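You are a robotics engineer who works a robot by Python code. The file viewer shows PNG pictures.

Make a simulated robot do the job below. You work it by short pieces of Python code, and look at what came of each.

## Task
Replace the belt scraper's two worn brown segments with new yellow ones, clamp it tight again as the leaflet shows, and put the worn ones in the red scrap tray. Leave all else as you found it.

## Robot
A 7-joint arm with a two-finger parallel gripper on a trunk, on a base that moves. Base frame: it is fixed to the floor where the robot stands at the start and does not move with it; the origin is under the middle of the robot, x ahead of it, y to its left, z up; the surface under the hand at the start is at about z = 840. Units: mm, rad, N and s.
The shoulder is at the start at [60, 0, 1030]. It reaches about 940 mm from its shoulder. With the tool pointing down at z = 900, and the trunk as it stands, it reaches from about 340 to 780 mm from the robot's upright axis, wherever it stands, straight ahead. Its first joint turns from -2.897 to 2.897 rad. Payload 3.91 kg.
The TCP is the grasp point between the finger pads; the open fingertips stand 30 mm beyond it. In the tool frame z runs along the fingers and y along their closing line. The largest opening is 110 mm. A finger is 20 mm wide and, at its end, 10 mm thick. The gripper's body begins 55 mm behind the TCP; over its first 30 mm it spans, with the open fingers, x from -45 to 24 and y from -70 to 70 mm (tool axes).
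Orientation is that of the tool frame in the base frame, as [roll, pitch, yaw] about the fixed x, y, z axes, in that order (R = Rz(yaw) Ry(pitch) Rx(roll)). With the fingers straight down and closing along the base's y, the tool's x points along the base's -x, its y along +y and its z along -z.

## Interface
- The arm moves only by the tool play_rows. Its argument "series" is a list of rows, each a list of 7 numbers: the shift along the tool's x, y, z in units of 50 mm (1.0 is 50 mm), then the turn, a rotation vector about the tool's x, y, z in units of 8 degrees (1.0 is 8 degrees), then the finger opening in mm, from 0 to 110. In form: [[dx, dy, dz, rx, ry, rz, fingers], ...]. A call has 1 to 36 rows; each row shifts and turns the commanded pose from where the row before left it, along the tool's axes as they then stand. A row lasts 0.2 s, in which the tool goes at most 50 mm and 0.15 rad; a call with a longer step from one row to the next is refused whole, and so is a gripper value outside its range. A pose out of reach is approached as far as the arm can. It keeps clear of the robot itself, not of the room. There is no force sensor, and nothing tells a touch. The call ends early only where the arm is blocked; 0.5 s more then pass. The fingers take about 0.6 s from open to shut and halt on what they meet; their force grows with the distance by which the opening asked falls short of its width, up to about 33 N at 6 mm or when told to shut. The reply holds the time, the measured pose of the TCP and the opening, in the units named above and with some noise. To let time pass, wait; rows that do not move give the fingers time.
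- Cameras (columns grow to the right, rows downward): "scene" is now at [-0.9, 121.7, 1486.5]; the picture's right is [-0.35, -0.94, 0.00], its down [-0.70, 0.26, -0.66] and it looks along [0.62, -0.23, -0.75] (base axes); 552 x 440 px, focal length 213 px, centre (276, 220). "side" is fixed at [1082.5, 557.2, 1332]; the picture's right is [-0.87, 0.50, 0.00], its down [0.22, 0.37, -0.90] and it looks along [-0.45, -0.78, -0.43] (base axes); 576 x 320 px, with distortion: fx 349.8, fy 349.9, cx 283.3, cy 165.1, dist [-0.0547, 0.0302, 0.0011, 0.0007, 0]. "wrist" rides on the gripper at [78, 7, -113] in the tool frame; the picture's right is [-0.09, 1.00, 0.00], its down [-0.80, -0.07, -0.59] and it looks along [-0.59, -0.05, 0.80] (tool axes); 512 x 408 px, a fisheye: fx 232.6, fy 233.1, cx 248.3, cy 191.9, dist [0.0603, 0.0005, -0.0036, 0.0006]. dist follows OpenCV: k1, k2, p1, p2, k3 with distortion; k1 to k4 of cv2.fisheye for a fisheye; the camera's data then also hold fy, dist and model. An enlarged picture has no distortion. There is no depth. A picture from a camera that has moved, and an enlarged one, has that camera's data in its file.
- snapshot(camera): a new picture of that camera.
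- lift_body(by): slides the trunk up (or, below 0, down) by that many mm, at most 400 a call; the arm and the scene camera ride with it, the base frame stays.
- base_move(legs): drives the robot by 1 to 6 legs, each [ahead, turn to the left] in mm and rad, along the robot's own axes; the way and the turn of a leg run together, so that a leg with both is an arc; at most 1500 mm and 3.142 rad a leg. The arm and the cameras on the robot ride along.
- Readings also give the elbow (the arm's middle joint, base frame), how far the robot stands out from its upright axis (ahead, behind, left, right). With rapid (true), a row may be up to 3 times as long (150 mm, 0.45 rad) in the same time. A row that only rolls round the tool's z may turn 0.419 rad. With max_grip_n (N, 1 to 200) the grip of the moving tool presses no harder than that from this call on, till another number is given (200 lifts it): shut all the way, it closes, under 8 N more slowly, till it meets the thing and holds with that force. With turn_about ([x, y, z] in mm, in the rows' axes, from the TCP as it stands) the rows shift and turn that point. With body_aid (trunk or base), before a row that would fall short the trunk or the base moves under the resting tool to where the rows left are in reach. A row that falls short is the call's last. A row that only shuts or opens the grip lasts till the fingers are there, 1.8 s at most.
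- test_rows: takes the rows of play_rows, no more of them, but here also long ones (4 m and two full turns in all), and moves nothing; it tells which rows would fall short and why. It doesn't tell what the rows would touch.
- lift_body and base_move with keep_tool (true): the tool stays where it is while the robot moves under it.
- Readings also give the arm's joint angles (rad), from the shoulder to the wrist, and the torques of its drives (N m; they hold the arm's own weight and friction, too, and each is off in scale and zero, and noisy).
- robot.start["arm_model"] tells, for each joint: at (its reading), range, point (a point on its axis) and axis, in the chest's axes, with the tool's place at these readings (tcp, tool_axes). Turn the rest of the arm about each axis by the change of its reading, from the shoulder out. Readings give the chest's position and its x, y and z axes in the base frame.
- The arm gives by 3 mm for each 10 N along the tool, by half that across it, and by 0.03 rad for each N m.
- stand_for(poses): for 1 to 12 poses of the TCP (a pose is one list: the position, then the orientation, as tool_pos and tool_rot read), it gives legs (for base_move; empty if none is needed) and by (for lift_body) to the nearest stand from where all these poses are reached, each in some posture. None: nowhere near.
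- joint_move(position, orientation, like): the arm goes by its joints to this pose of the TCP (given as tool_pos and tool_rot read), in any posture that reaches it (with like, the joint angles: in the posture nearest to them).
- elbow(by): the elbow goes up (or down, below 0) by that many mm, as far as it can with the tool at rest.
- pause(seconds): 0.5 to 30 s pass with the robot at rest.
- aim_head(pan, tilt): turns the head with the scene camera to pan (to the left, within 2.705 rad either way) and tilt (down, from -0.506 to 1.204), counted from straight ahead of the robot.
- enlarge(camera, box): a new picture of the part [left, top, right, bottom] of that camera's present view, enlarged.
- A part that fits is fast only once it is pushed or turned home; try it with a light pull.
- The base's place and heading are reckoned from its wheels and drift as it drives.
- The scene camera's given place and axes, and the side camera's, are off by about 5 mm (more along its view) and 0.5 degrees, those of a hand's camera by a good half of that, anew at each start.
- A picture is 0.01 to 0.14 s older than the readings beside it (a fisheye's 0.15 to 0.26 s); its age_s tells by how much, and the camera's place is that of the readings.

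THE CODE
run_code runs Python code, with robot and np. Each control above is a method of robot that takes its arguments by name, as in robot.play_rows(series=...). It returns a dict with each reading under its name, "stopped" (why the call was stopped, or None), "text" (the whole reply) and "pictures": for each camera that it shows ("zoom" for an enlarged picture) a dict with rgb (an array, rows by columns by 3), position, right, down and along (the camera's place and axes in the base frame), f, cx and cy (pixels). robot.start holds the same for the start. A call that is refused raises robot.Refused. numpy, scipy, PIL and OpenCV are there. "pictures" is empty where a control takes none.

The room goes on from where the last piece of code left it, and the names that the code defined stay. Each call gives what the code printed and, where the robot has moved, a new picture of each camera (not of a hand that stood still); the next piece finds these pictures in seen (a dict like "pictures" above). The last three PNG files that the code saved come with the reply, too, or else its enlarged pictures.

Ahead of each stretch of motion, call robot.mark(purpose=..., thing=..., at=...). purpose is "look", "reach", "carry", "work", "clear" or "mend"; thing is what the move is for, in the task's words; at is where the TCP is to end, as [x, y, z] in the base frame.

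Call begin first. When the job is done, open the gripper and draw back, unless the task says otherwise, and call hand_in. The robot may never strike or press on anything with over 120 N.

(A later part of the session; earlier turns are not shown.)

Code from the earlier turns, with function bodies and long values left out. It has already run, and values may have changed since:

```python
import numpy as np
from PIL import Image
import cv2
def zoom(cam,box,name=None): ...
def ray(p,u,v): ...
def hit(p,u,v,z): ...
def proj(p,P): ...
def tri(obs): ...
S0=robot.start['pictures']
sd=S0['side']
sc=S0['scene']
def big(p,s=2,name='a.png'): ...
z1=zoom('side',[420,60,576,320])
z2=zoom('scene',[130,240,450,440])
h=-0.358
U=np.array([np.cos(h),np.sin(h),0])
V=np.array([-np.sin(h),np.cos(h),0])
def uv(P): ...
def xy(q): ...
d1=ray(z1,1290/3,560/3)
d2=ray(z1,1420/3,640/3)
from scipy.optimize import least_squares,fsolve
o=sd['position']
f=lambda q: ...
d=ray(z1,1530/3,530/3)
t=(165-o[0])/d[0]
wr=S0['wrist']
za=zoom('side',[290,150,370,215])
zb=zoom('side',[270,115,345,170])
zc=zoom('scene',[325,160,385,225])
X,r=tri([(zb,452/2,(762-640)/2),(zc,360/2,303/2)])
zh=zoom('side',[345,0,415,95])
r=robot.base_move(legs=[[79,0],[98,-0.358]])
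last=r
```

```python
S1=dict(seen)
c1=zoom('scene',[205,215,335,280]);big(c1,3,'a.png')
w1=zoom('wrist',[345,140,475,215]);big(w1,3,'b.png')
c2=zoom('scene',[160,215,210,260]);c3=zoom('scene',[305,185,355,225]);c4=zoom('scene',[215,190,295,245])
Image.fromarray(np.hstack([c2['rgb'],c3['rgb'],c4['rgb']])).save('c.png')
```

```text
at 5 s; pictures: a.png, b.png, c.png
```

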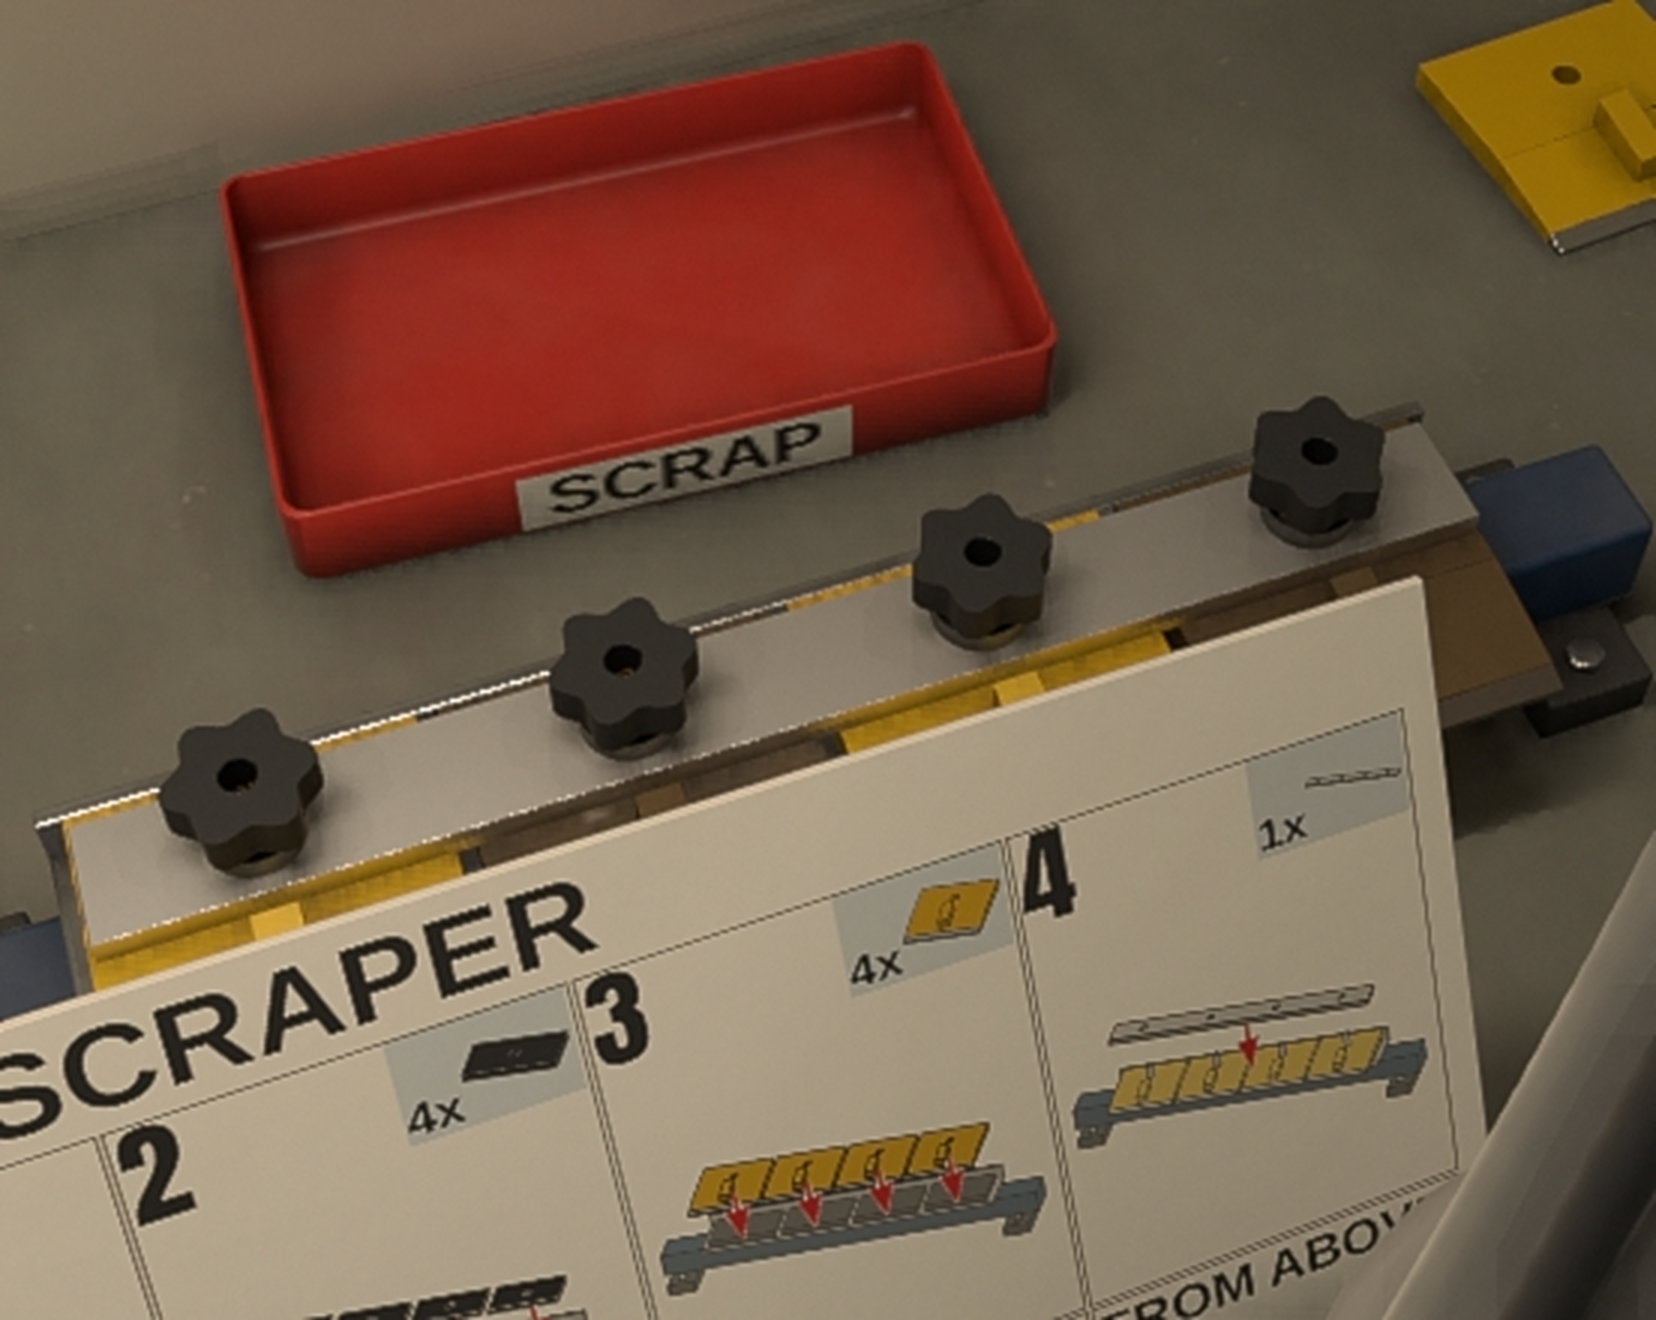

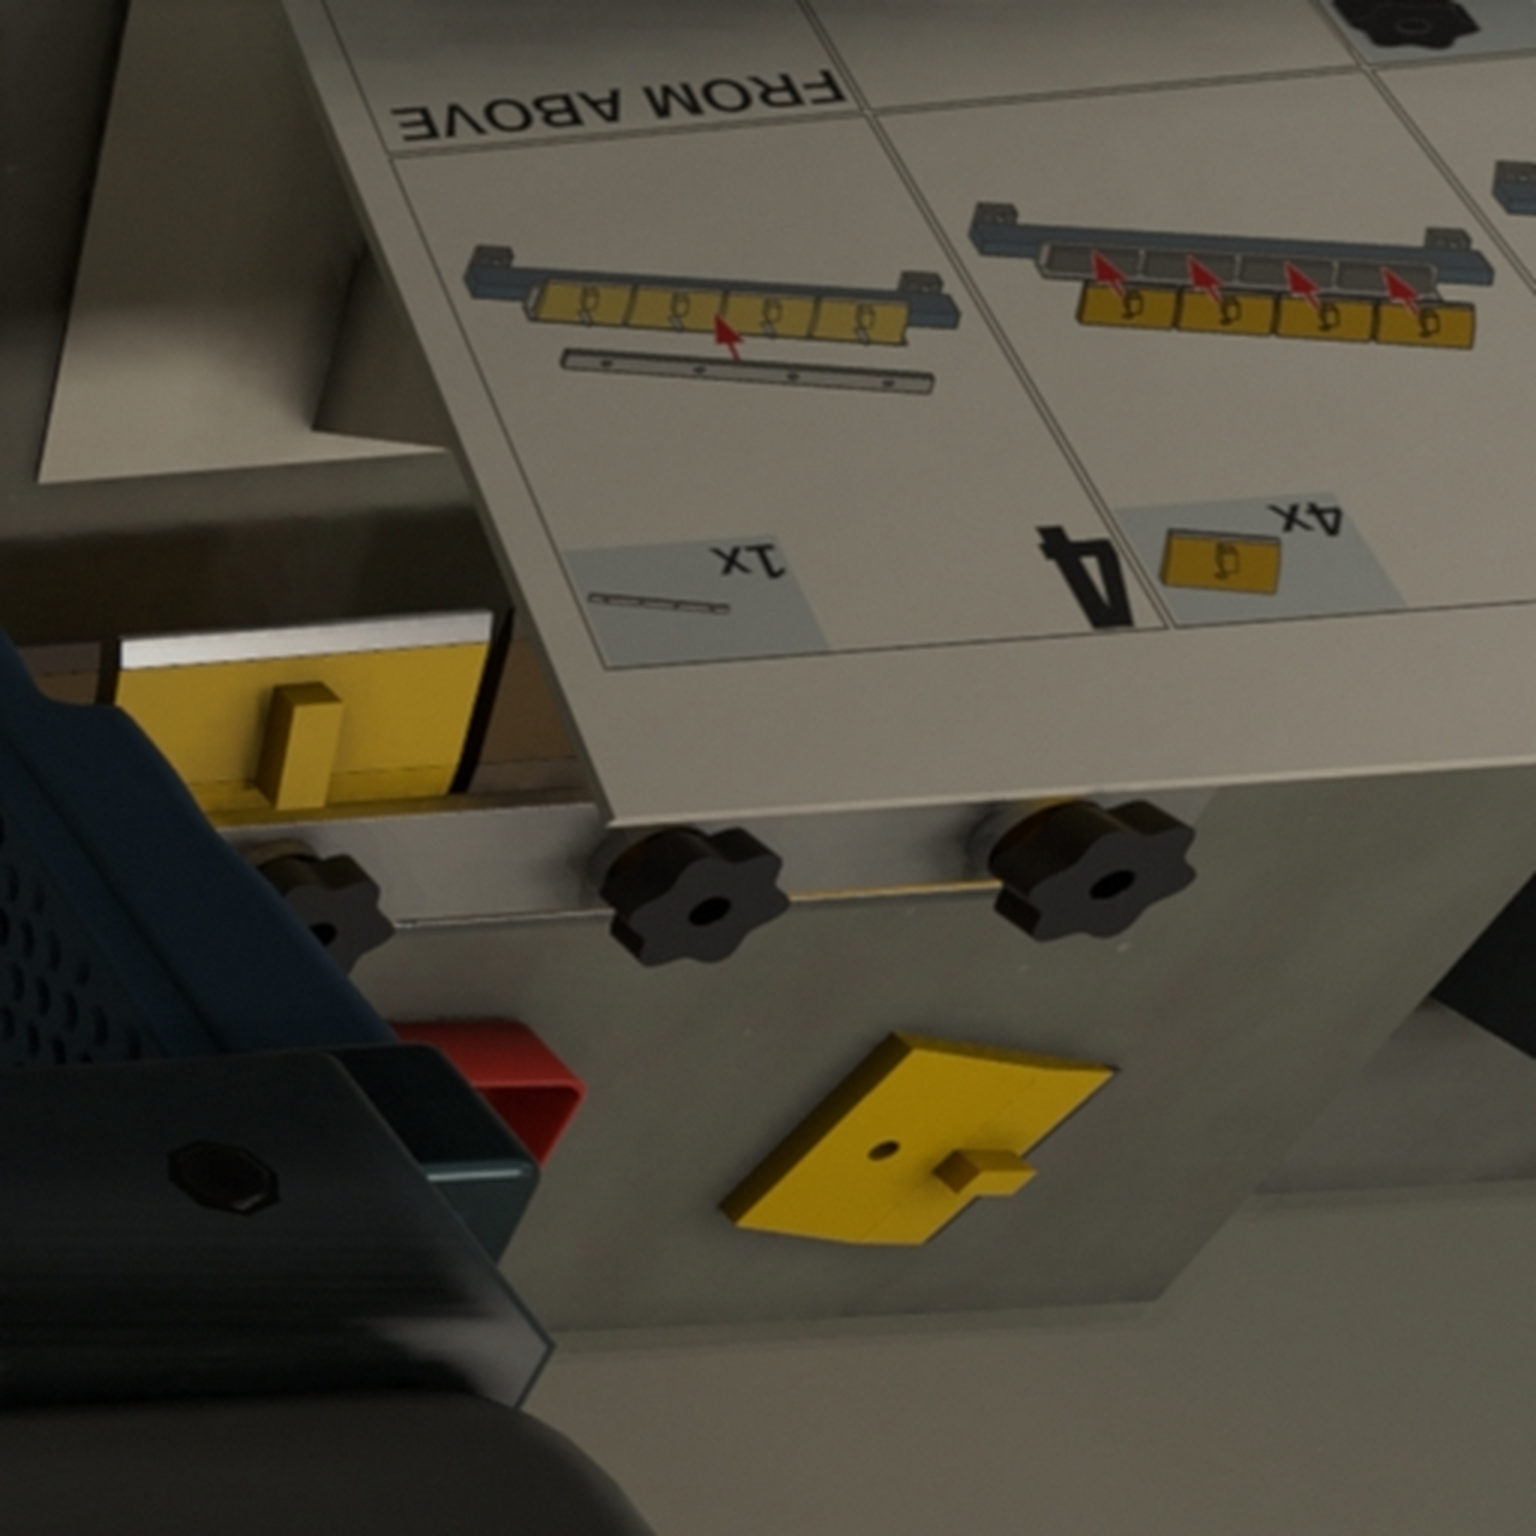

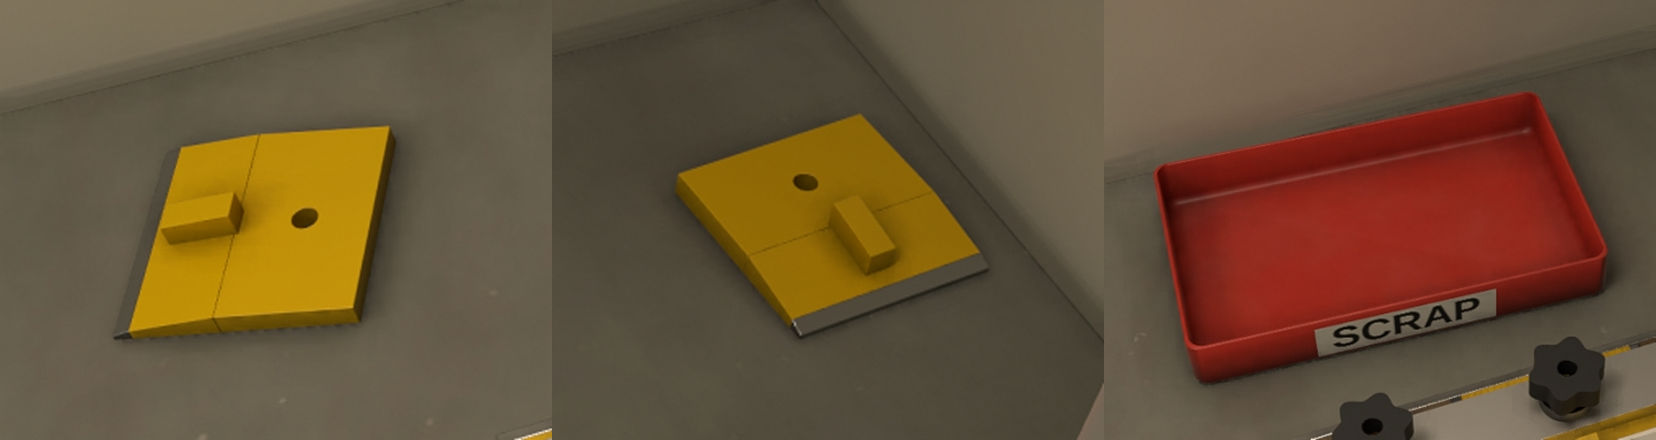

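```python
kc=[(237,772),(622,659),(983,550),(1319,451)]
ks=[(za,518/2,202/2),(zb,642/2,435/2),(zb,538/2,264/2),(zb,452/2,122/2)]
for i in range(4):
    X,r_=tri([(c1,kc[i][0]/3,kc[i][1]/3),ks[i]]);print(i+1,uv(X),r_,uv(hit(c1,kc[i][0]/3,kc[i][1]/3,969)))
for i,a in ((2,(321,933)),(1,(709,911)),(0,(1111,884))):
    X,r_=tri([(w1,a[0]/3,a[1]/3),ks[i]]);print('w',i+1,uv(X),r_,uv(hit(w1,a[0]/3,a[1]/3,969)))
def ortho(p,c,z,half=40,s=8):
    # top view in table frame: picture up = +u, left = +v
    n=int(2*half*s);g=(np.arange(n)+.5)/s-half
    uu=c[0]-g[:,None]+0*g[None,:];vv=c[1]-g[None,:]+0*g[:,None]
    P=uu[...,None]*U+vv[...,None]*V+np.array([0,0,z])
    m=proj(p,P.reshape(-1,3)).reshape(n,n,2).astype(np.float32)
    return cv2.remap(p['rgb'],m[...,0]-0.5,m[...,1]-0.5,cv2.INTER_CUBIC)
def gam(a,g=0.6): return (255*(a/255.)**g).astype(np.uint8)
ims=[]
for i in range(4):
    c=uv(hit(c1,kc[i][0]/3,kc[i][1]/3,969))
    u0,v0=proj(S1['scene'],xy(c))[0]
    zz=zoom('scene',[int(u0-22),int(v0-18),int(u0+22),int(v0+18)])
    ims.append(gam(ortho(zz,c,969,30,7)))
Image.fromarray(np.hstack(ims)).save('a.png')
print({k:v for k,v in zz.items() if k!='rgb'})
```

```text
1 [607.03 198.86 971.89] [1.92 1.92] [611.04 198.14 969.  ]
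2 [606.11  88.13 970.66] [2.24 2.24] [609.68  86.81 969.  ]
3 [605.61 -23.03 969.95] [2.8 2.8] [609.35 -24.91 969.  ]
4 [ 604.91 -133.35  969.48] [2.63 2.63] [ 608.16 -135.3   969.  ]
w 3 [603.06 -32.58 965.26] [2.07 2.07] [602.43 -35.38 969.  ]
w 2 [603.82  76.03 965.07] [2.88 2.88] [603.86  71.98 969.  ]
w 1 [604.14 185.59 964.89] [2.81 2.81] [603.79 180.06 969.  ]
{'position': array([ 215.1,   96.1, 1620.2]), 'right': array([-0.66, -0.75,  0.  ]), 'down': array([-0.57,  0.49, -0.66]), 'along': array([ 0.5 , -0.43, -0.75]), 'f': 2598.7, 'cx': -115.1, 'cy': 85.6, 'age_s': 0.099}
at 5 s; pictures: a.png
```

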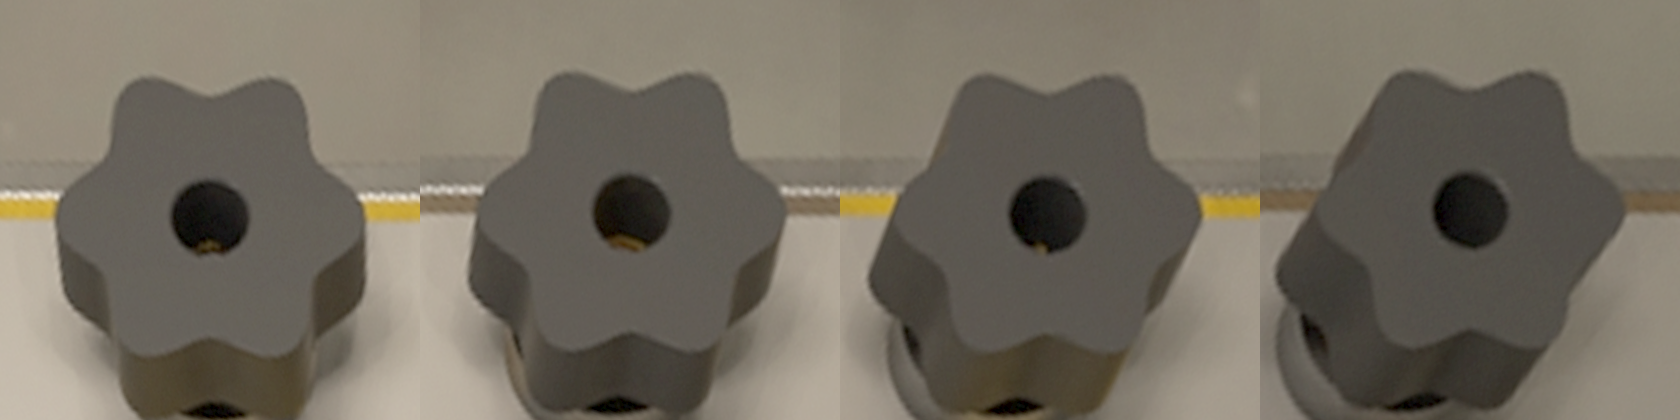

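```python
from scipy.spatial.transform import Rotation as Rot
from scipy.interpolate import PchipInterpolator
def Rpsi(psi): return Rot.from_euler('xyz',[np.pi,0,np.radians(psi)+h]).as_matrix()
def meas(r):
    R=Rot.from_euler('xyz',r['tool_rot']).as_matrix()
    psi=np.degrees(np.arctan2(R[:,0]@V,R[:,0]@U))
    return uv(r['tool_pos']),psi,R
class C: pass
def sync(r,psi_near):
    p,psi,R=meas(r);C.p=p;C.R=R;C.psi=psi+360*round((psi_near-psi)/360)
sync(last,180);C.g=110
def report(r):
    p,psi,R=meas(r);psi+=360*round((C.psi-psi)/360)
    print('t %.1f'%r['time'],'meas',p,'psi %.2f'%psi,'err',p-C.p,'tilt',np.degrees([R[:,2]@U,R[:,2]@V]),'w',r['gripper_width'],'stop',r['stopped'])
    print('   q',r['joint angles'],'tq',r['joint torques'],'elbow',uv(r['elbow']),'chest z',r['chest position'][2])
def mkrows(poses):
    rows=[];p=C.p.copy();R=C.R.copy()
    for q in poses:
        Rn=Rpsi(q[3])
        d=R.T@(xy(q[:3])-xy(p));rv=Rot.from_matrix(R.T@Rn).as_rotvec()
        row=list(d/50)+list(np.degrees(rv)/8)+[q[4]]
        rows.append([0.0 if abs(x)<1e-7 else float(x) for x in row]);p=np.array(q[:3],float);R=Rn
    return rows
def play(poses,test=False,**kw):
    global last
    if test:
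        r=robot.test_rows(series=mkrows(poses));print(r['text']);return r
    for k in range(0,len(poses),36):
        ch=poses[k:k+36]
        r=robot.play_rows(series=mkrows(ch),**kw)
        q=ch[-1];C.p=np.array(q[:3],float);C.psi=q[3];C.R=Rpsi(q[3]);C.g=q[4];last=r
        if r['stopped'] or 'short' in r['text']:
            print('!!',r['text']);report(r);raise RuntimeError('stopped')
    report(r);return r
def cur(): return [*C.p,C.psi,C.g]
def path(wps,start=None,vmax=42,wmax=8.3,acc=14,blend=30,vend=None):
    """polyline through wps=[u,v,z,psi,g] with rounded corners; speeds in mm/row, deg/row"""
    P=np.array([start if start is not None else cur()]+[list(w) for w in wps],float)
    sc=np.array([1,1,1,vmax/wmax])
    def L(d): return max(np.linalg.norm(d[:3]),abs(d[3])*sc[3],1e-6)
    pts=[P[0]]
    for i in range(1,len(P)-1):
        a,b,c=P[i-1],P[i],P[i+1]
        bl=blend[i-1] if hasattr(blend,'__len__') else blend
        la,lc=L(b-a),L(c-b)
        p0=b+(a-b)*min(bl/la,0.5 if i>1 else 1);p2=b+(c-b)*min(bl/lc,0.5 if i<len(P)-2 else 1)
        for t in np.linspace(0,1,15): pts.append((1-t)**2*p0+2*t*(1-t)*b+t*t*p2)
    pts.append(P[-1]);pts=np.array(pts)
    s=np.r_[0,np.cumsum([L(d) for d in np.diff(pts,axis=0)])];S=s[-1]
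    ve=acc/2 if vend is None else vend
    for n in range(1,400):
        k=np.arange(n)
        v=np.minimum(np.minimum(acc/2+acc*k,ve+acc*k[::-1]),vmax)
        if v.sum()>=S: break
    ss=np.cumsum(v)/v.sum()*S
    return [list(x) for x in np.array([np.interp(ss,s,pts[:,j]) for j in range(5)]).T]
def hold(q,g,n=1): return [list(q[:4])+[g] for _ in range(n)]
robot.mark(purpose='reach',thing='clamp knob 4 (right end)',at=list(xy([604,-138,985])))
ps=path([[604,-150,1190,70,70],[604,-138,1025,30,64]],blend=90)
print(len(ps));play(ps,test=True)
r=play(ps)
```

```text
22
every row is in reach
t 9.4 meas [ 604.04 -136.82 1025.2 ] psi 30.02 err [0.04 1.18 0.2 ] tilt [-0.31  0.19] w 64.0 stop None
   q [0.6, 0.419, 0.178, 2.124, -0.126, 0.614, 2.281] tq [0.06, -19.09, 0.26, -4.08, 0.07, -0.03, 0.04] elbow [ 389.04  -56.14 1495.7 ] chest z 1163.1
at 9 s; pictures: scene, wrist, side
```

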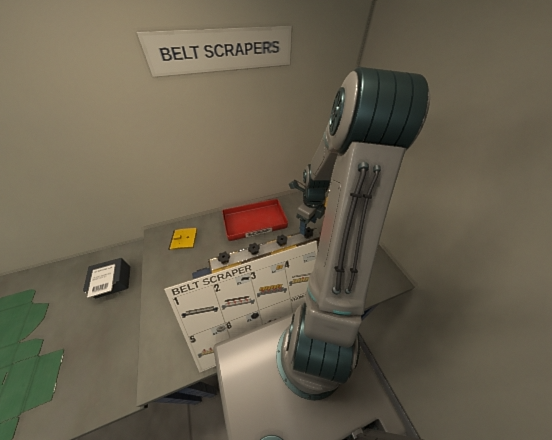

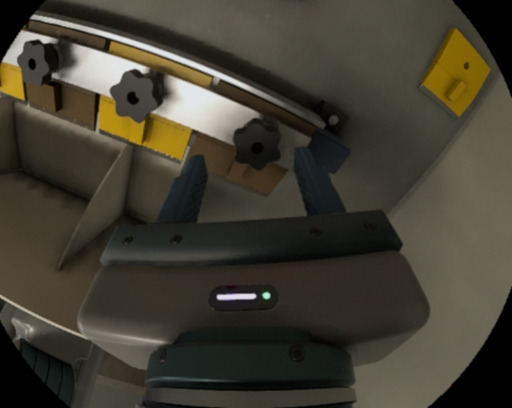

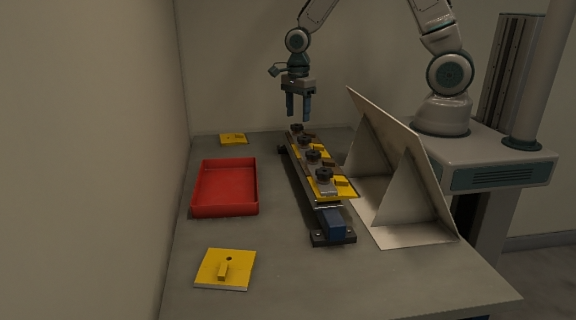

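```python
LOG=[]
def zc_(cam,P,half):
    p=seen[cam] if cam in seen else S0[cam]
    p=robot.snapshot(camera=cam)['pictures'][cam]
    u0,v0=proj(p,xy(P))[0];H,W=p['rgb'].shape[:2]
    hx=half;hy=half if cam=='wrist' else half*H/W
    return zoom(cam,[int(max(0,u0-hx)),int(max(0,v0-hy)),int(min(W,u0+hx)),int(min(H,v0+hy))])
def mark_pts(p,pts,s,col=(0,255,0),g=0.6):
    a=cv2.resize(gam(p['rgb'],g),None,fx=s,fy=s,interpolation=cv2.INTER_CUBIC)
    if len(pts):
        for x,y in proj(p,[xy(q) for q in pts])*s:
            cv2.circle(a,(int(x*16),int(y*16)),2*16,col,-1,cv2.LINE_AA,4)
    return a
def toolpt(t,r=None):
    p,psi,R=meas(r or last);return uv(xy(p)+R@np.array(t,float))
def tips(w,r=None): return [toolpt([sx*10,sy*w/2,30],r) for sx in(-1,1) for sy in(-1,1)]
wA=zoom('wrist',[180,90,330,200]);print({k:v for k,v in wA.items() if k!='rgb'},wA['rgb'].shape)
Image.fromarray(mark_pts(wA,tips(64)+[[604,-138,969]],2.5)).save('a.png')
sA=zoom('side',[262,95,342,140])
Image.fromarray(mark_pts(sA,tips(64)+[[604,-138,969]],2.5)).save('b.png')
wA2=zoom('wrist',[10,30,170,130]);Image.fromarray(mark_pts(wA2,[[604,-28,969],[604,82,969]],2.5)).save('c.png')
rA=last
```

```text
{'position': array([ 594.9, -334.2, 1138.1]), 'right': array([ 0.08, -1.  , -0.  ]), 'down': array([-0.8 , -0.06,  0.6 ]), 'along': array([-0.6 , -0.04, -0.8 ]), 'f': 728.6, 'cx': 231.5, 'cy': 417.3, 'age_s': 0.213} (512, 512, 3)
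at 9 s; pictures: a.png, b.png, c.png
```

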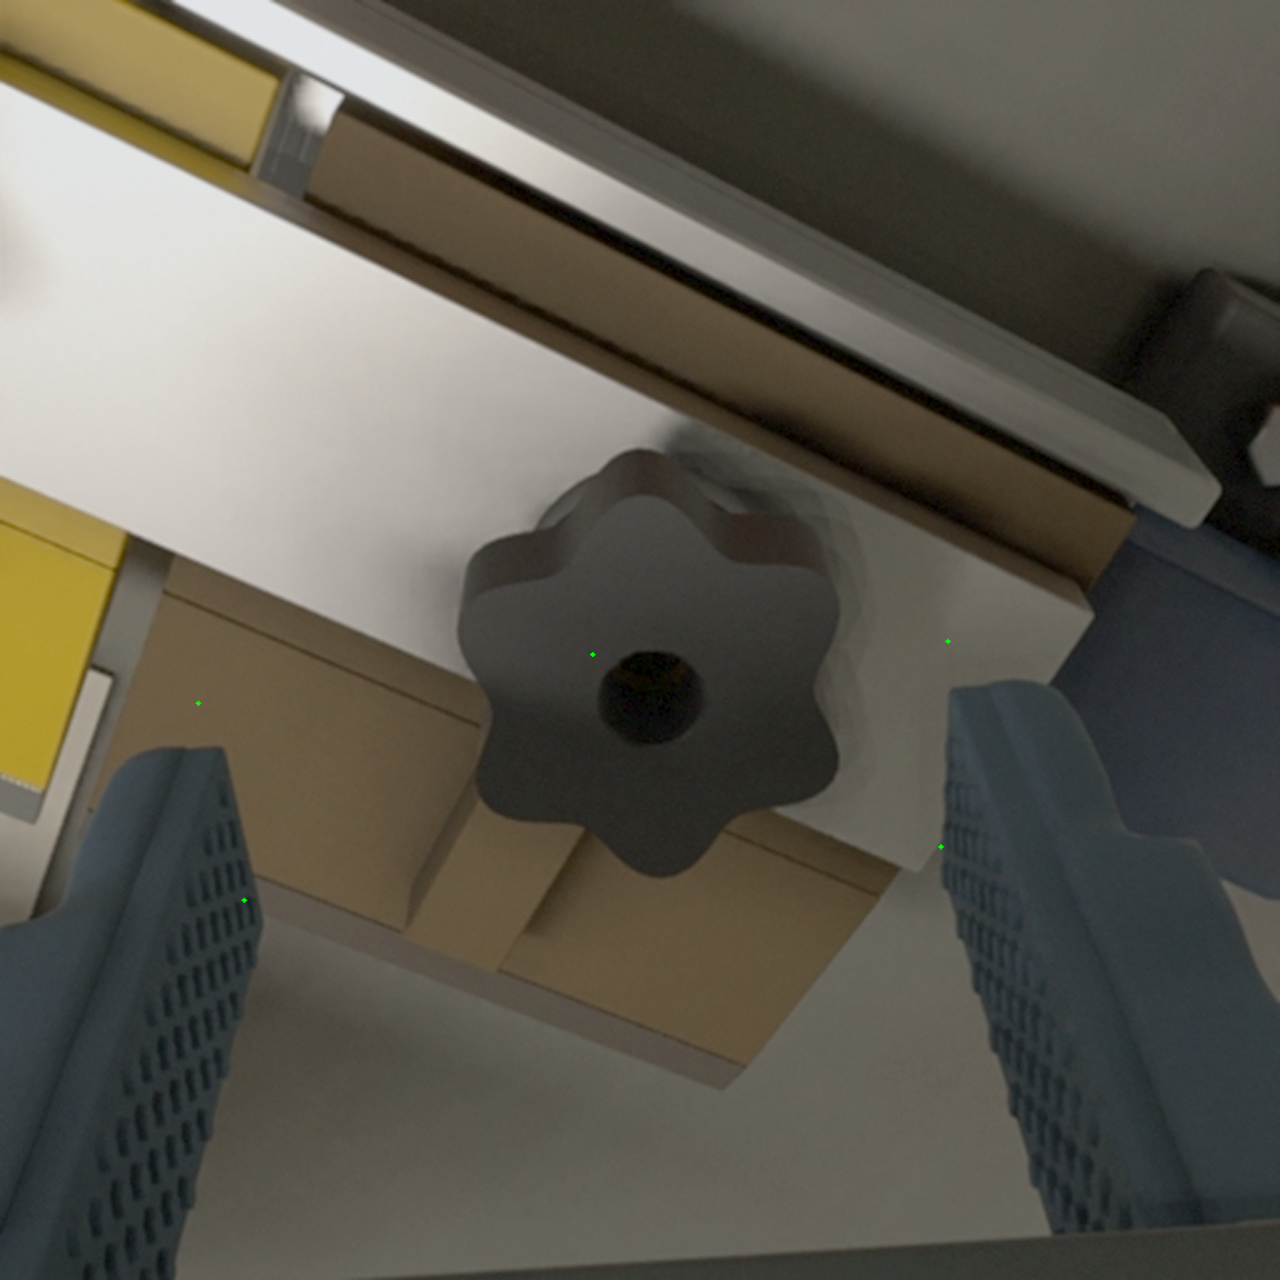

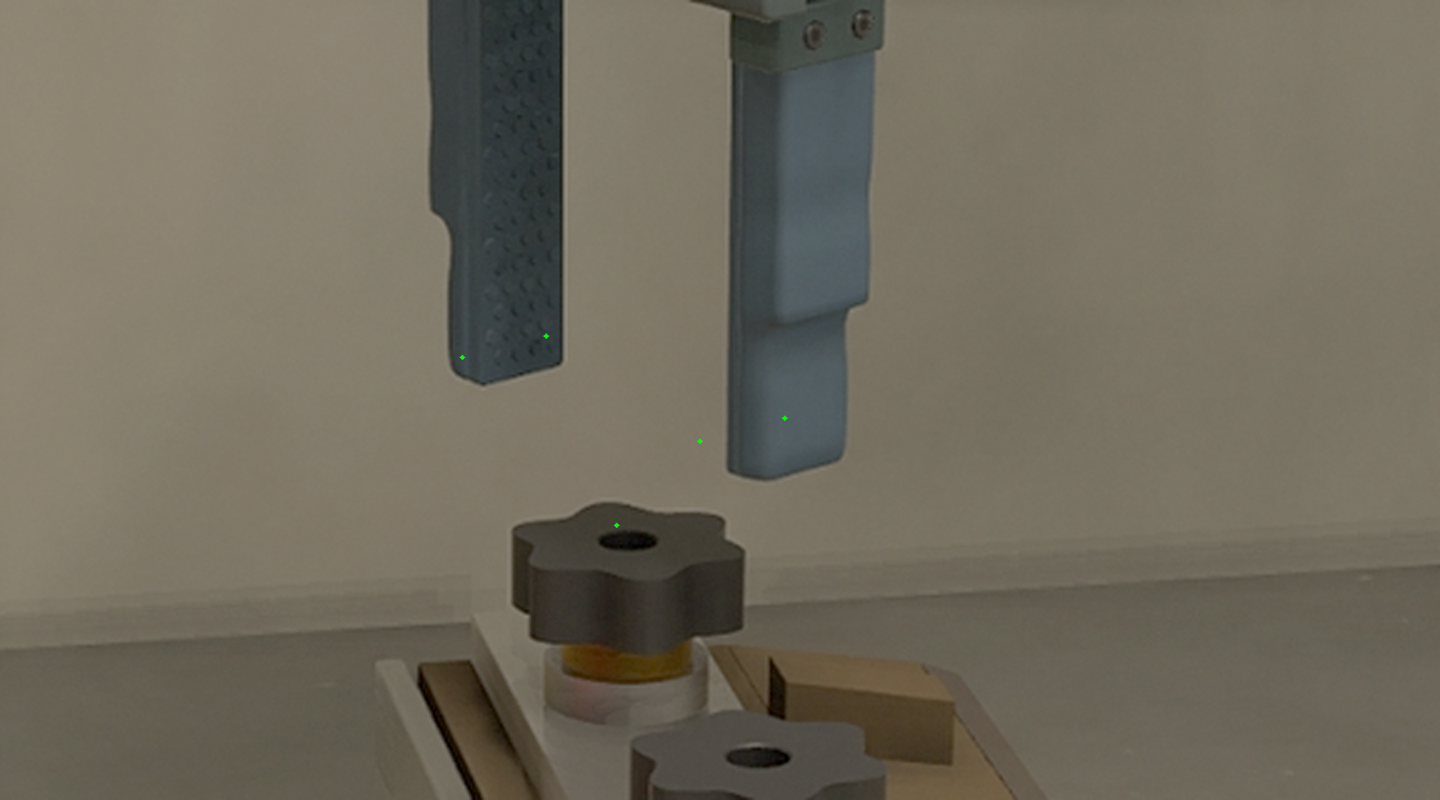

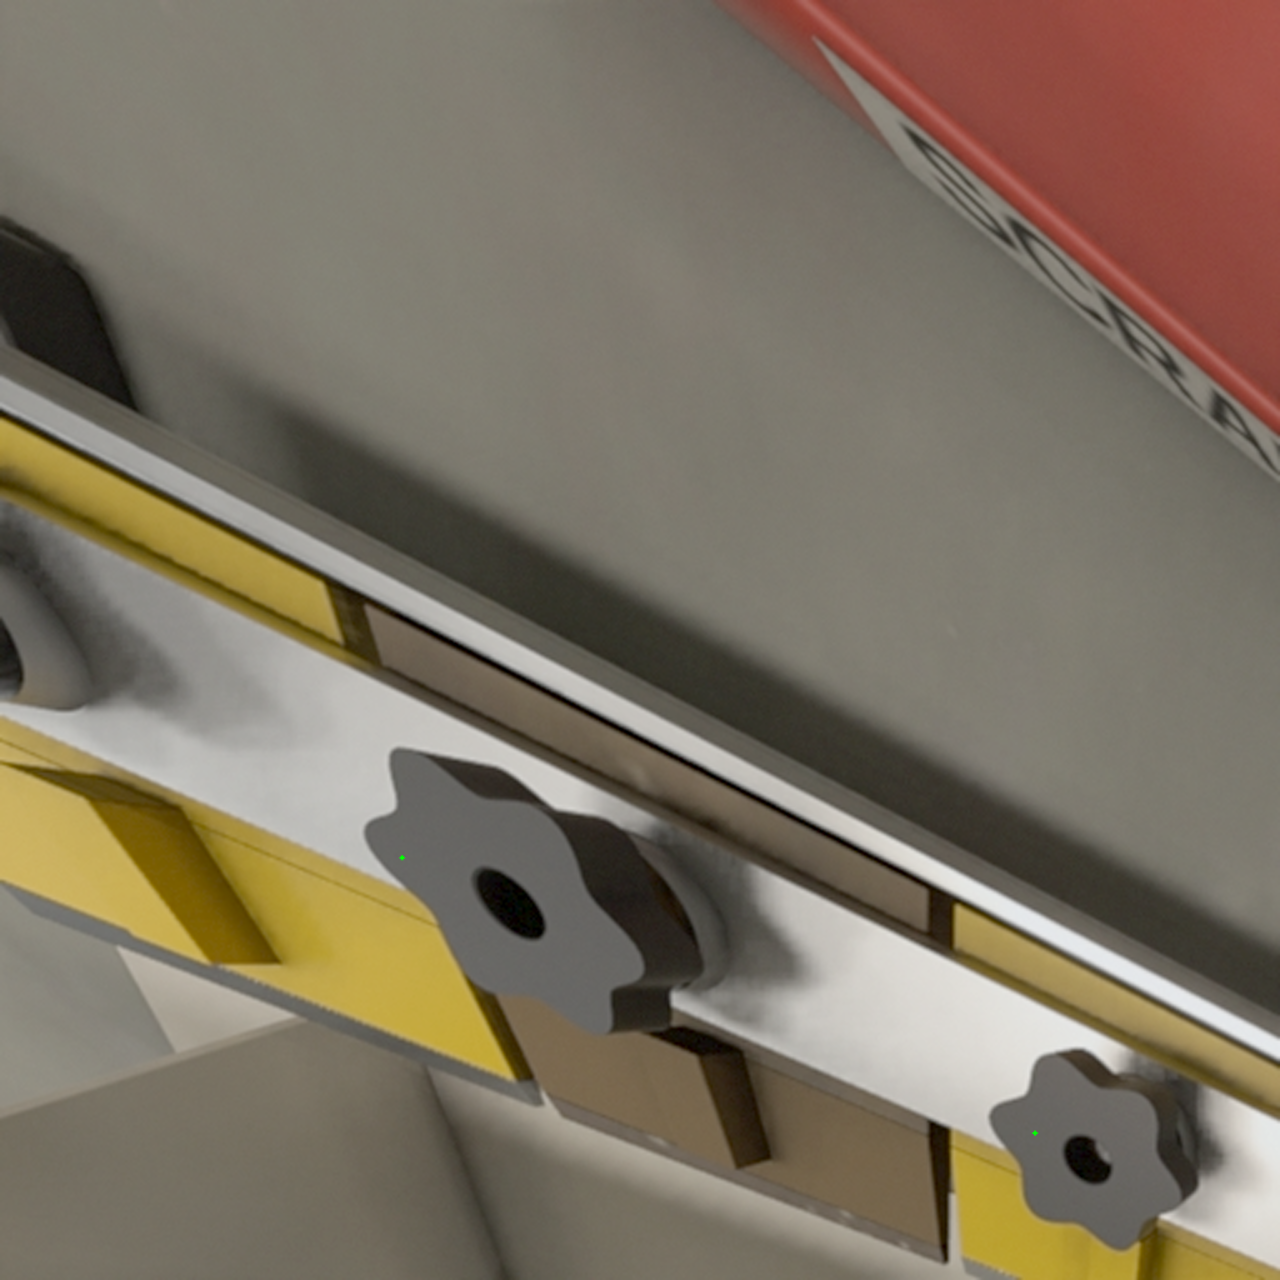

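```python
def camR(p): return np.c_[p['right'],p['down'],p['along']]
def Ttool(r): return np.array(r['tool_pos'],float),Rot.from_euler('xyz',r['tool_rot']).as_matrix()
for r_,p in ((robot.start,S0['wrist']),(rA,rA['pictures'].get('wrist',wA)),(rA,wA),(rA,wA2),(rA,seen['wrist'])):
    t,R=Ttool(r_);print(R.T@(p['position']-t),(R.T@camR(p)).T.ravel().round(4).tolist())
print(list(rA['pictures'].keys()))
rr=robot.snapshot(camera='wrist');print({k:v for k,v in rr.items() if k!='pictures'})
for i in range(4):
    p=robot.snapshot(camera='wrist')['pictures']['wrist'];print(p['position'],p['along'].tolist())
print(robot.test_rows(series=[[0,0,-0.005,0,0,-2.9,30]]*10)['text'])
Image.fromarray(cv2.resize(gam(S0['wrist']['rgb'][130:200,140:360]),None,fx=7,fy=7,interpolation=cv2.INTER_CUBIC)).save('a.png')
```

```text
[  78.01    6.98 -112.53] [-0.0885, 0.996, 0.0005, -0.8009, -0.0708, -0.5948, -0.5924, -0.0531, 0.8039]
[  76.63    6.58 -113.17] [-0.0883, 0.996, -0.0012, -0.7999, -0.0716, -0.5959, -0.5937, -0.0517, 0.803]
[  76.63    6.58 -113.17] [-0.0883, 0.996, -0.0012, -0.7999, -0.0716, -0.5959, -0.5937, -0.0517, 0.803]
[  76.63    6.58 -113.17] [-0.0883, 0.996, -0.0012, -0.7999, -0.0716, -0.5959, -0.5937, -0.0517, 0.803]
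[  76.63    6.58 -113.17] [-0.0883, 0.996, -0.0012, -0.7999, -0.0716, -0.5959, -0.5937, -0.0517, 0.803]
[]
{'stopped': None, 'text': 'taken', 'taken': ''}
[ 594.9 -334.2 1138.1] [-0.5972, -0.0431, -0.8009]
[ 594.9 -334.2 1138.1] [-0.5972, -0.0431, -0.8009]
[ 594.9 -334.2 1138.1] [-0.5972, -0.0431, -0.8009]
[ 594.9 -334.2 1138.1] [-0.5972, -0.0431, -0.8009]
every row is in reach
at 9 s; pictures: scene, wrist, side, a.png
```

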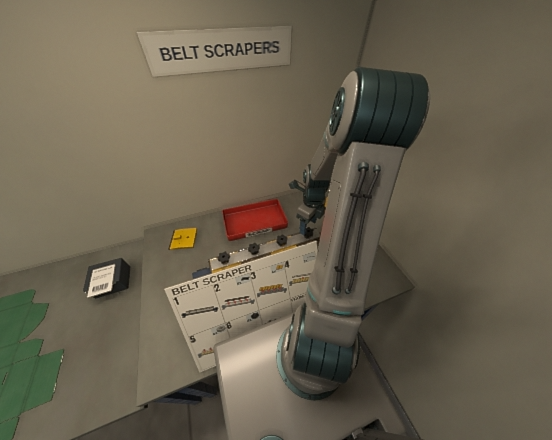

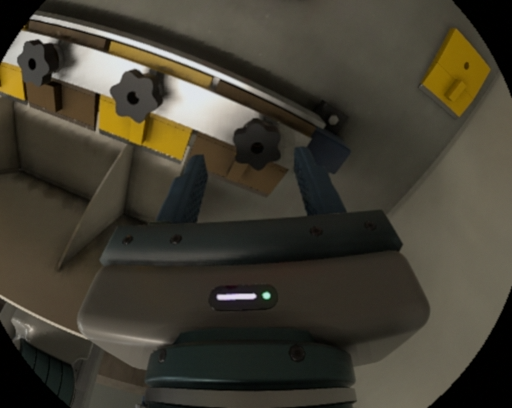

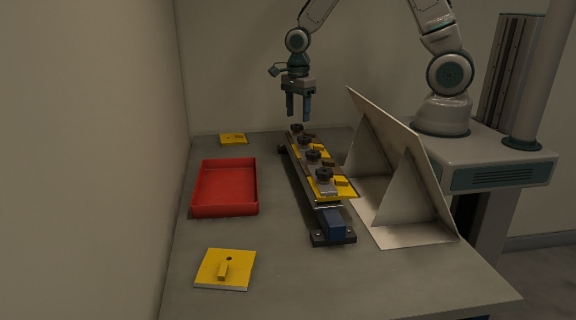

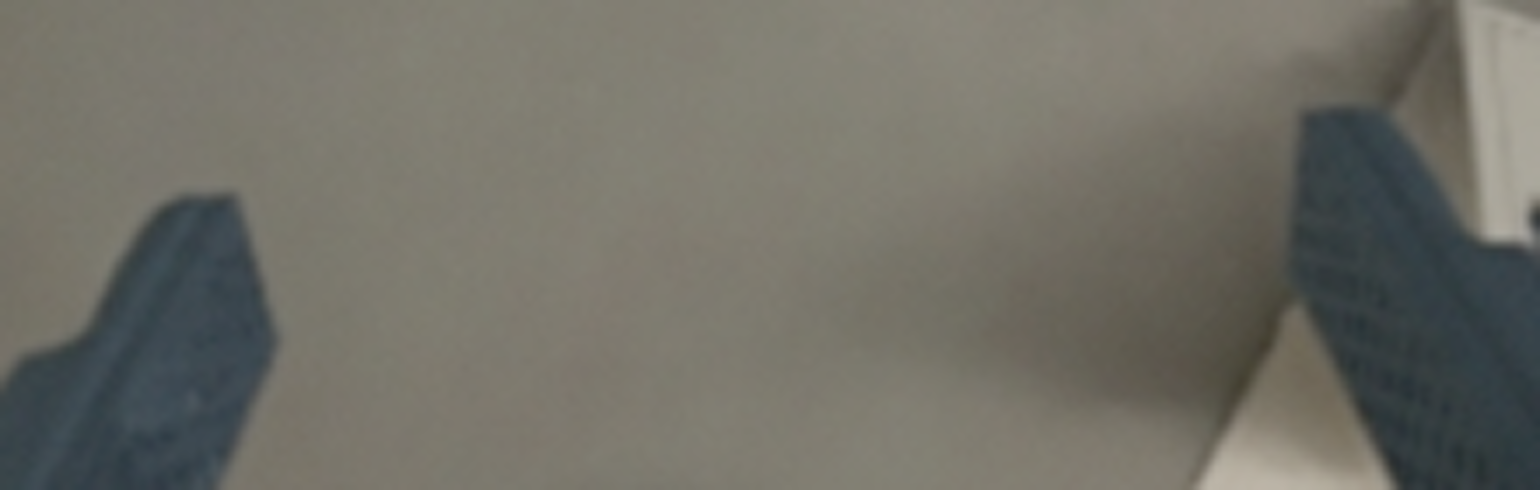

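```python
MNT=[]
def addmnt(r,p):
    t,R=Ttool(r);MNT.append((R.T@(p['position']-t),R.T@camR(p)))
addmnt(robot.start,S0['wrist']);addmnt(rA,wA)
def mount():
    return np.mean([m[0] for m in MNT],0),Rot.from_matrix([m[1] for m in MNT]).mean().as_matrix()
def toolfromcam(p):
    mt,mR=mount();R=Rot.from_matrix(camR(p)).as_matrix()@mR.T;return p['position']-R@mt,R
def meta(p): return {k:v for k,v in p.items() if k!='rgb'}
def corr(p,d):
    q=dict(p);R=Rot.from_matrix(camR(p)).as_matrix();q['position']=p['position']+R@d[:3]
    R2=R@Rot.from_rotvec(np.radians(d[3:6])).as_matrix()
    q['right'],q['down'],q['along']=R2.T;return q
OBS=[]  # cam, picture, pixel, point(function name), sigma_px, wrist picture for tool pose
def ob(cam,p,x,y,s,pt,sig=1.0,wp=None): OBS.append((cam,meta(p),np.array([x/s,y/s]),pt,sig,meta(wp) if wp is not None else None))
for (x,y),(sx,sy) in zip([(221,747),(262,925),(950,690),(942,880)],[(1,-1),(-1,-1),(1,1),(-1,1)]): ob('wrist',wA,x,y,2.5,('tip',sx,sy,64),1.0,wA)
for (x,y),(sx,sy) in zip([(236,194),(279,342),(1303,110),(1291,275)],[(1,-1),(-1,-1),(1,1),(-1,1)]): ob('wrist',S0['wrist'],x+140*7,y+130*7,7,('tip',sx,sy,110),0.6,S0['wrist'])
for (x,y),(sx,sy) in zip([(485,385),(563,362),(728,470)],[(1,1),(-1,1),(1,-1)]): ob('side',sA,x,y,2.5,('tip',sx,sy,64),1.0,wA)
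ob('wrist',wA,652,697,2.5,('K',3),1.0);ob('wrist',wA2,1088,1160,2.5,('K',2),1.0);ob('wrist',wA2,509,903,2.5,('K',1),1.5)
for i,a in ((2,(321,933)),(1,(709,911)),(0,(1111,884))): ob('wrist',w1,*a,3,('K',i),1.5)
for i in range(4):
    ob('side',ks[i][0],ks[i][1],ks[i][2],1,('K',i),0.7);ob('scene',c1,*kc[i],3,('K',i),0.7)
def unpack(x):
    return dict(wrist=x[0:6],side=x[6:12],scene=x[12:18],ku=x[18],kv=x[19],ka=x[20],kp=x[21],kz=x[22],fw=x[23],fz=x[24],fy=x[25])
def stud(i,m=None):
    m=m or M;s=(1.5-i)*m['kp'];a=np.radians(m['ka']);return np.array([m['ku']-s*np.sin(a),m['kv']+s*np.cos(a)])
def point(pt,m,wp):
    if pt[0]=='tip':
        t,R=toolfromcam(wp);return t+R@np.array([pt[1]*m['fw'],pt[2]*(pt[3]/2+m['fy']),m['fz']])
    if pt[0]=='K': return xy([*stud(pt[1],m),m['kz']])
    if pt[0]=='S': return xy([*stud(pt[1],m),m['kz']+pt[2]])
x0=np.r_[np.zeros(18),604,28,0,110,967,10,30,0]
sg=np.r_[3,3,3,.3,.3,.3,6,6,8,.5,.5,.5,5,5,7,.5,.5,.5,50,50,5,5,20,.4,.4,.4]
def resid(x):
    m=unpack(x);o=[]
    for cam,p,px,pt,sig,wp in OBS:
        o+=list((proj(corr(p,m[cam]),point(pt,m,wp))[0]-px)/sig)
    return np.r_[o,(x-x0)/sg]
def fit(show=True):
    global M
    s=least_squares(resid,x0,loss='soft_l1',f_scale=2);M=unpack(s.x);cov=np.linalg.inv(s.jac.T@s.jac)
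    if show:
        for k,v in M.items(): print(k,np.round(v,2),unpack(np.sqrt(np.diag(cov)))[k].round(2))
        print(np.round(s.fun[:2*len(OBS)],1))
        print([stud(i) for i in range(4)])
fit()
```

```text
wrist [-0.29 -3.16 -7.72 -0.6  -0.24 -0.17] [0.3  0.68 1.14 0.2  0.08 0.12]
side [-4.38 -4.84 -0.52  0.03  0.01  0.28] [4.19 3.68 6.8  0.2  0.24 0.36]
scene [ 3.89  1.03 12.35 -0.04  0.47 -0.27] [4.44 4.05 4.81 0.29 0.31 0.21]
ku 605.15 0.53
kv 20.72 0.89
ka -0.23 0.18
kp 109.49 0.62
kz 969.11 0.63
fw 9.73 0.13
fz 30.03 0.4
fy 0.64 0.24
[ 0.2 -0.3  0.4  0.3 -0.1 -0.3  0.3 -1.3 -0.3 -0.2  0.2  0.8 -0.   0.4 -1.  -0.4 -0.5 -0.8  0.8 -0.2 -0.1 -0.5  0.4  0.2 -0.6  0.3 -1.   1.  -0.8  0.7  0.1
  0.3  0.2  0.9  0.1 -0.1  0.3  0.2 -0.3 -0.1  0.2 -0.5 -0.1  0.3 -0.4  0.4  0.2  1.3 -0.  -0.1]
[array([605.8 , 184.95]), array([605.37,  75.46]), array([604.93, -34.03]), array([ 604.5 , -143.52])]
at 9 s; pictures: none, as the robot has not moved
```

```python
def W(p): return corr(p,M['wrist'])
def SD(p): return corr(p,M['side'])
def SC(p): return corr(p,M['scene'])
X,r_=tri([(SC(c1),1422/3,576/3),(W(w1),608/3,825/3),(SD(z1),851/3,102/3)]);print('leaf top R',uv(X),r_)
print('leaf top L',uv(hit(SD(z1),1113/3,280/3,X[2])))
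sB=zoom('side',[255,45,335,100]);cB=zoom('scene',[275,160,335,240])
Image.fromarray(mark_pts(SD(sB),[toolpt([x,7,z]) for x in (78,100,110,120) for z in (-100,-113,-126)],2)).save('a.png')
Image.fromarray(mark_pts(SC(cB),[toolpt([x,7,z]) for x in (78,100,110,120) for z in (-100,-113,-126)]+tips(64),2)).save('b.png')
```

```text
leaf top R [ 470.49  -85.08 1104.71] [1.38 0.73 1.12]
leaf top L [ 470.4   333.69 1104.71]
at 9 s; pictures: a.png, b.png
```

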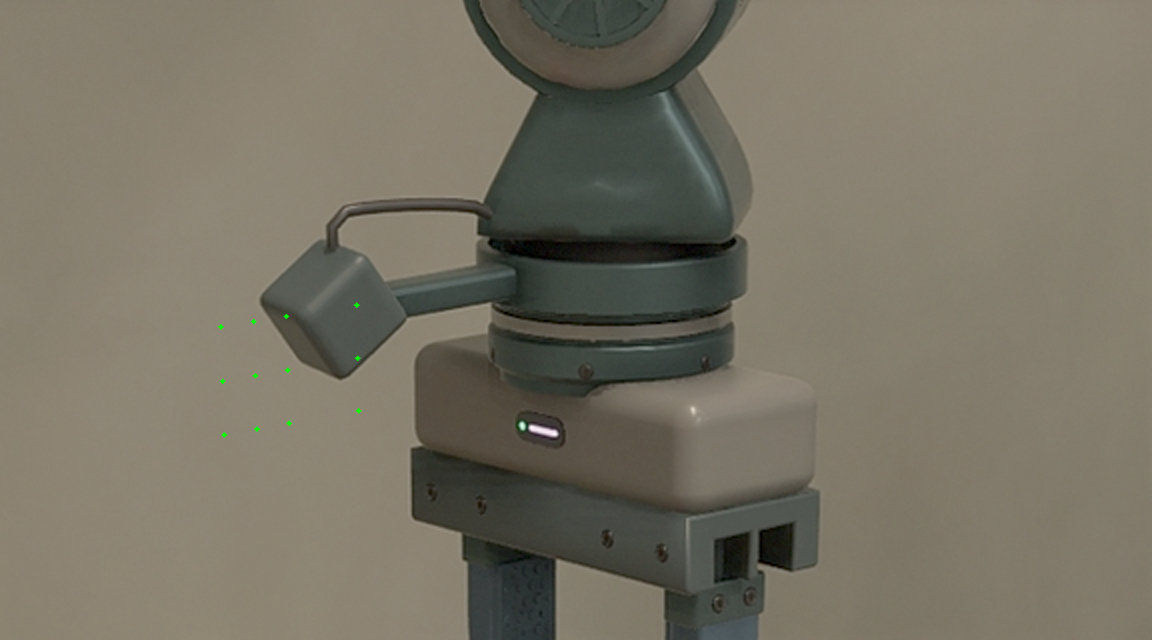

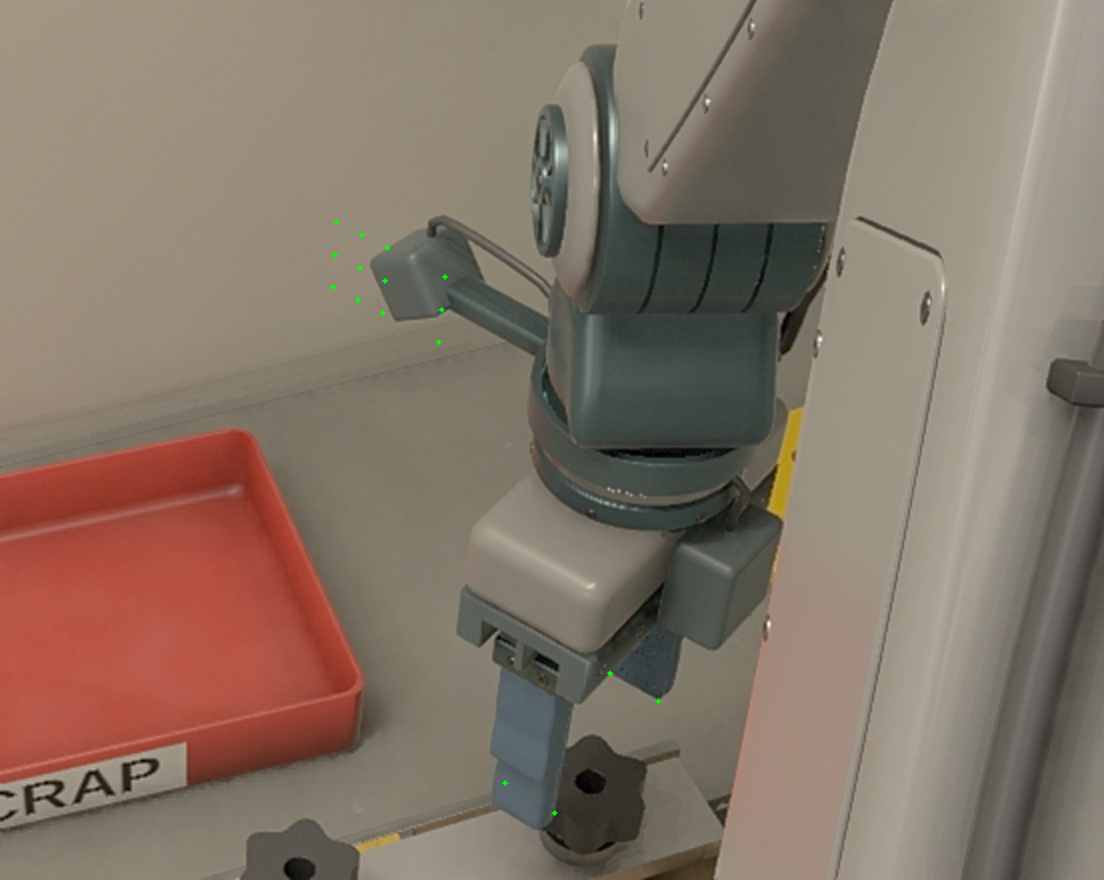

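```python
def wpose():
    p=robot.snapshot(camera='wrist')['pictures']['wrist'];addmnt(last,p);t,R=toolfromcam(p)
    psi=np.degrees(np.arctan2(R[:,0]@V,R[:,0]@U));psi+=360*round((C.psi-psi)/360)
    print('   campose',uv(t),'psi %.2f'%psi,'err',uv(t)-C.p,'tilt',np.degrees([R[:,2]@U,R[:,2]@V]),'cam',uv(p['position']))
    return p
k=stud(3)
robot.mark(purpose='reach',thing='clamp knob 4',at=list(xy([*k,982])))
ps=path([[k[0],k[1]-0.5,1005,30,58],[k[0],k[1]-0.5,982,30,56]],vmax=15,acc=8,blend=8)
r=play(ps+hold(ps[-1],0))
wpose()
wB=zoom('wrist',[190,110,320,240]);sB=zoom('side',[270,112,325,143])
Image.fromarray(mark_pts(W(wB),[[*k,969]],2)).save('a.png');Image.fromarray(mark_pts(SD(sB),[[*k,969]],2)).save('b.png')
```

```text
t 11.5 meas [ 602.98 -144.26  982.6 ] psi 29.91 err [-1.52 -0.24  0.6 ] tilt [ 0.02 -0.03] w 38.2 stop None
   q [0.602, 0.517, 0.166, 2.133, -0.171, 0.504, 2.309] tq [0.23, -19.55, 0.28, -2.51, 0.18, 0.26, -0.01] elbow [ 411.49  -75.07 1477.8 ] chest z 1163.0
   campose [ 603.3  -144.41  982.74] psi 29.89 err [-1.2  -0.4   0.74] tilt [0.01 0.03] cam [ 673.86 -111.98 1095.7 ]
at 12 s; pictures: scene, wrist, side, a.png, b.png
```

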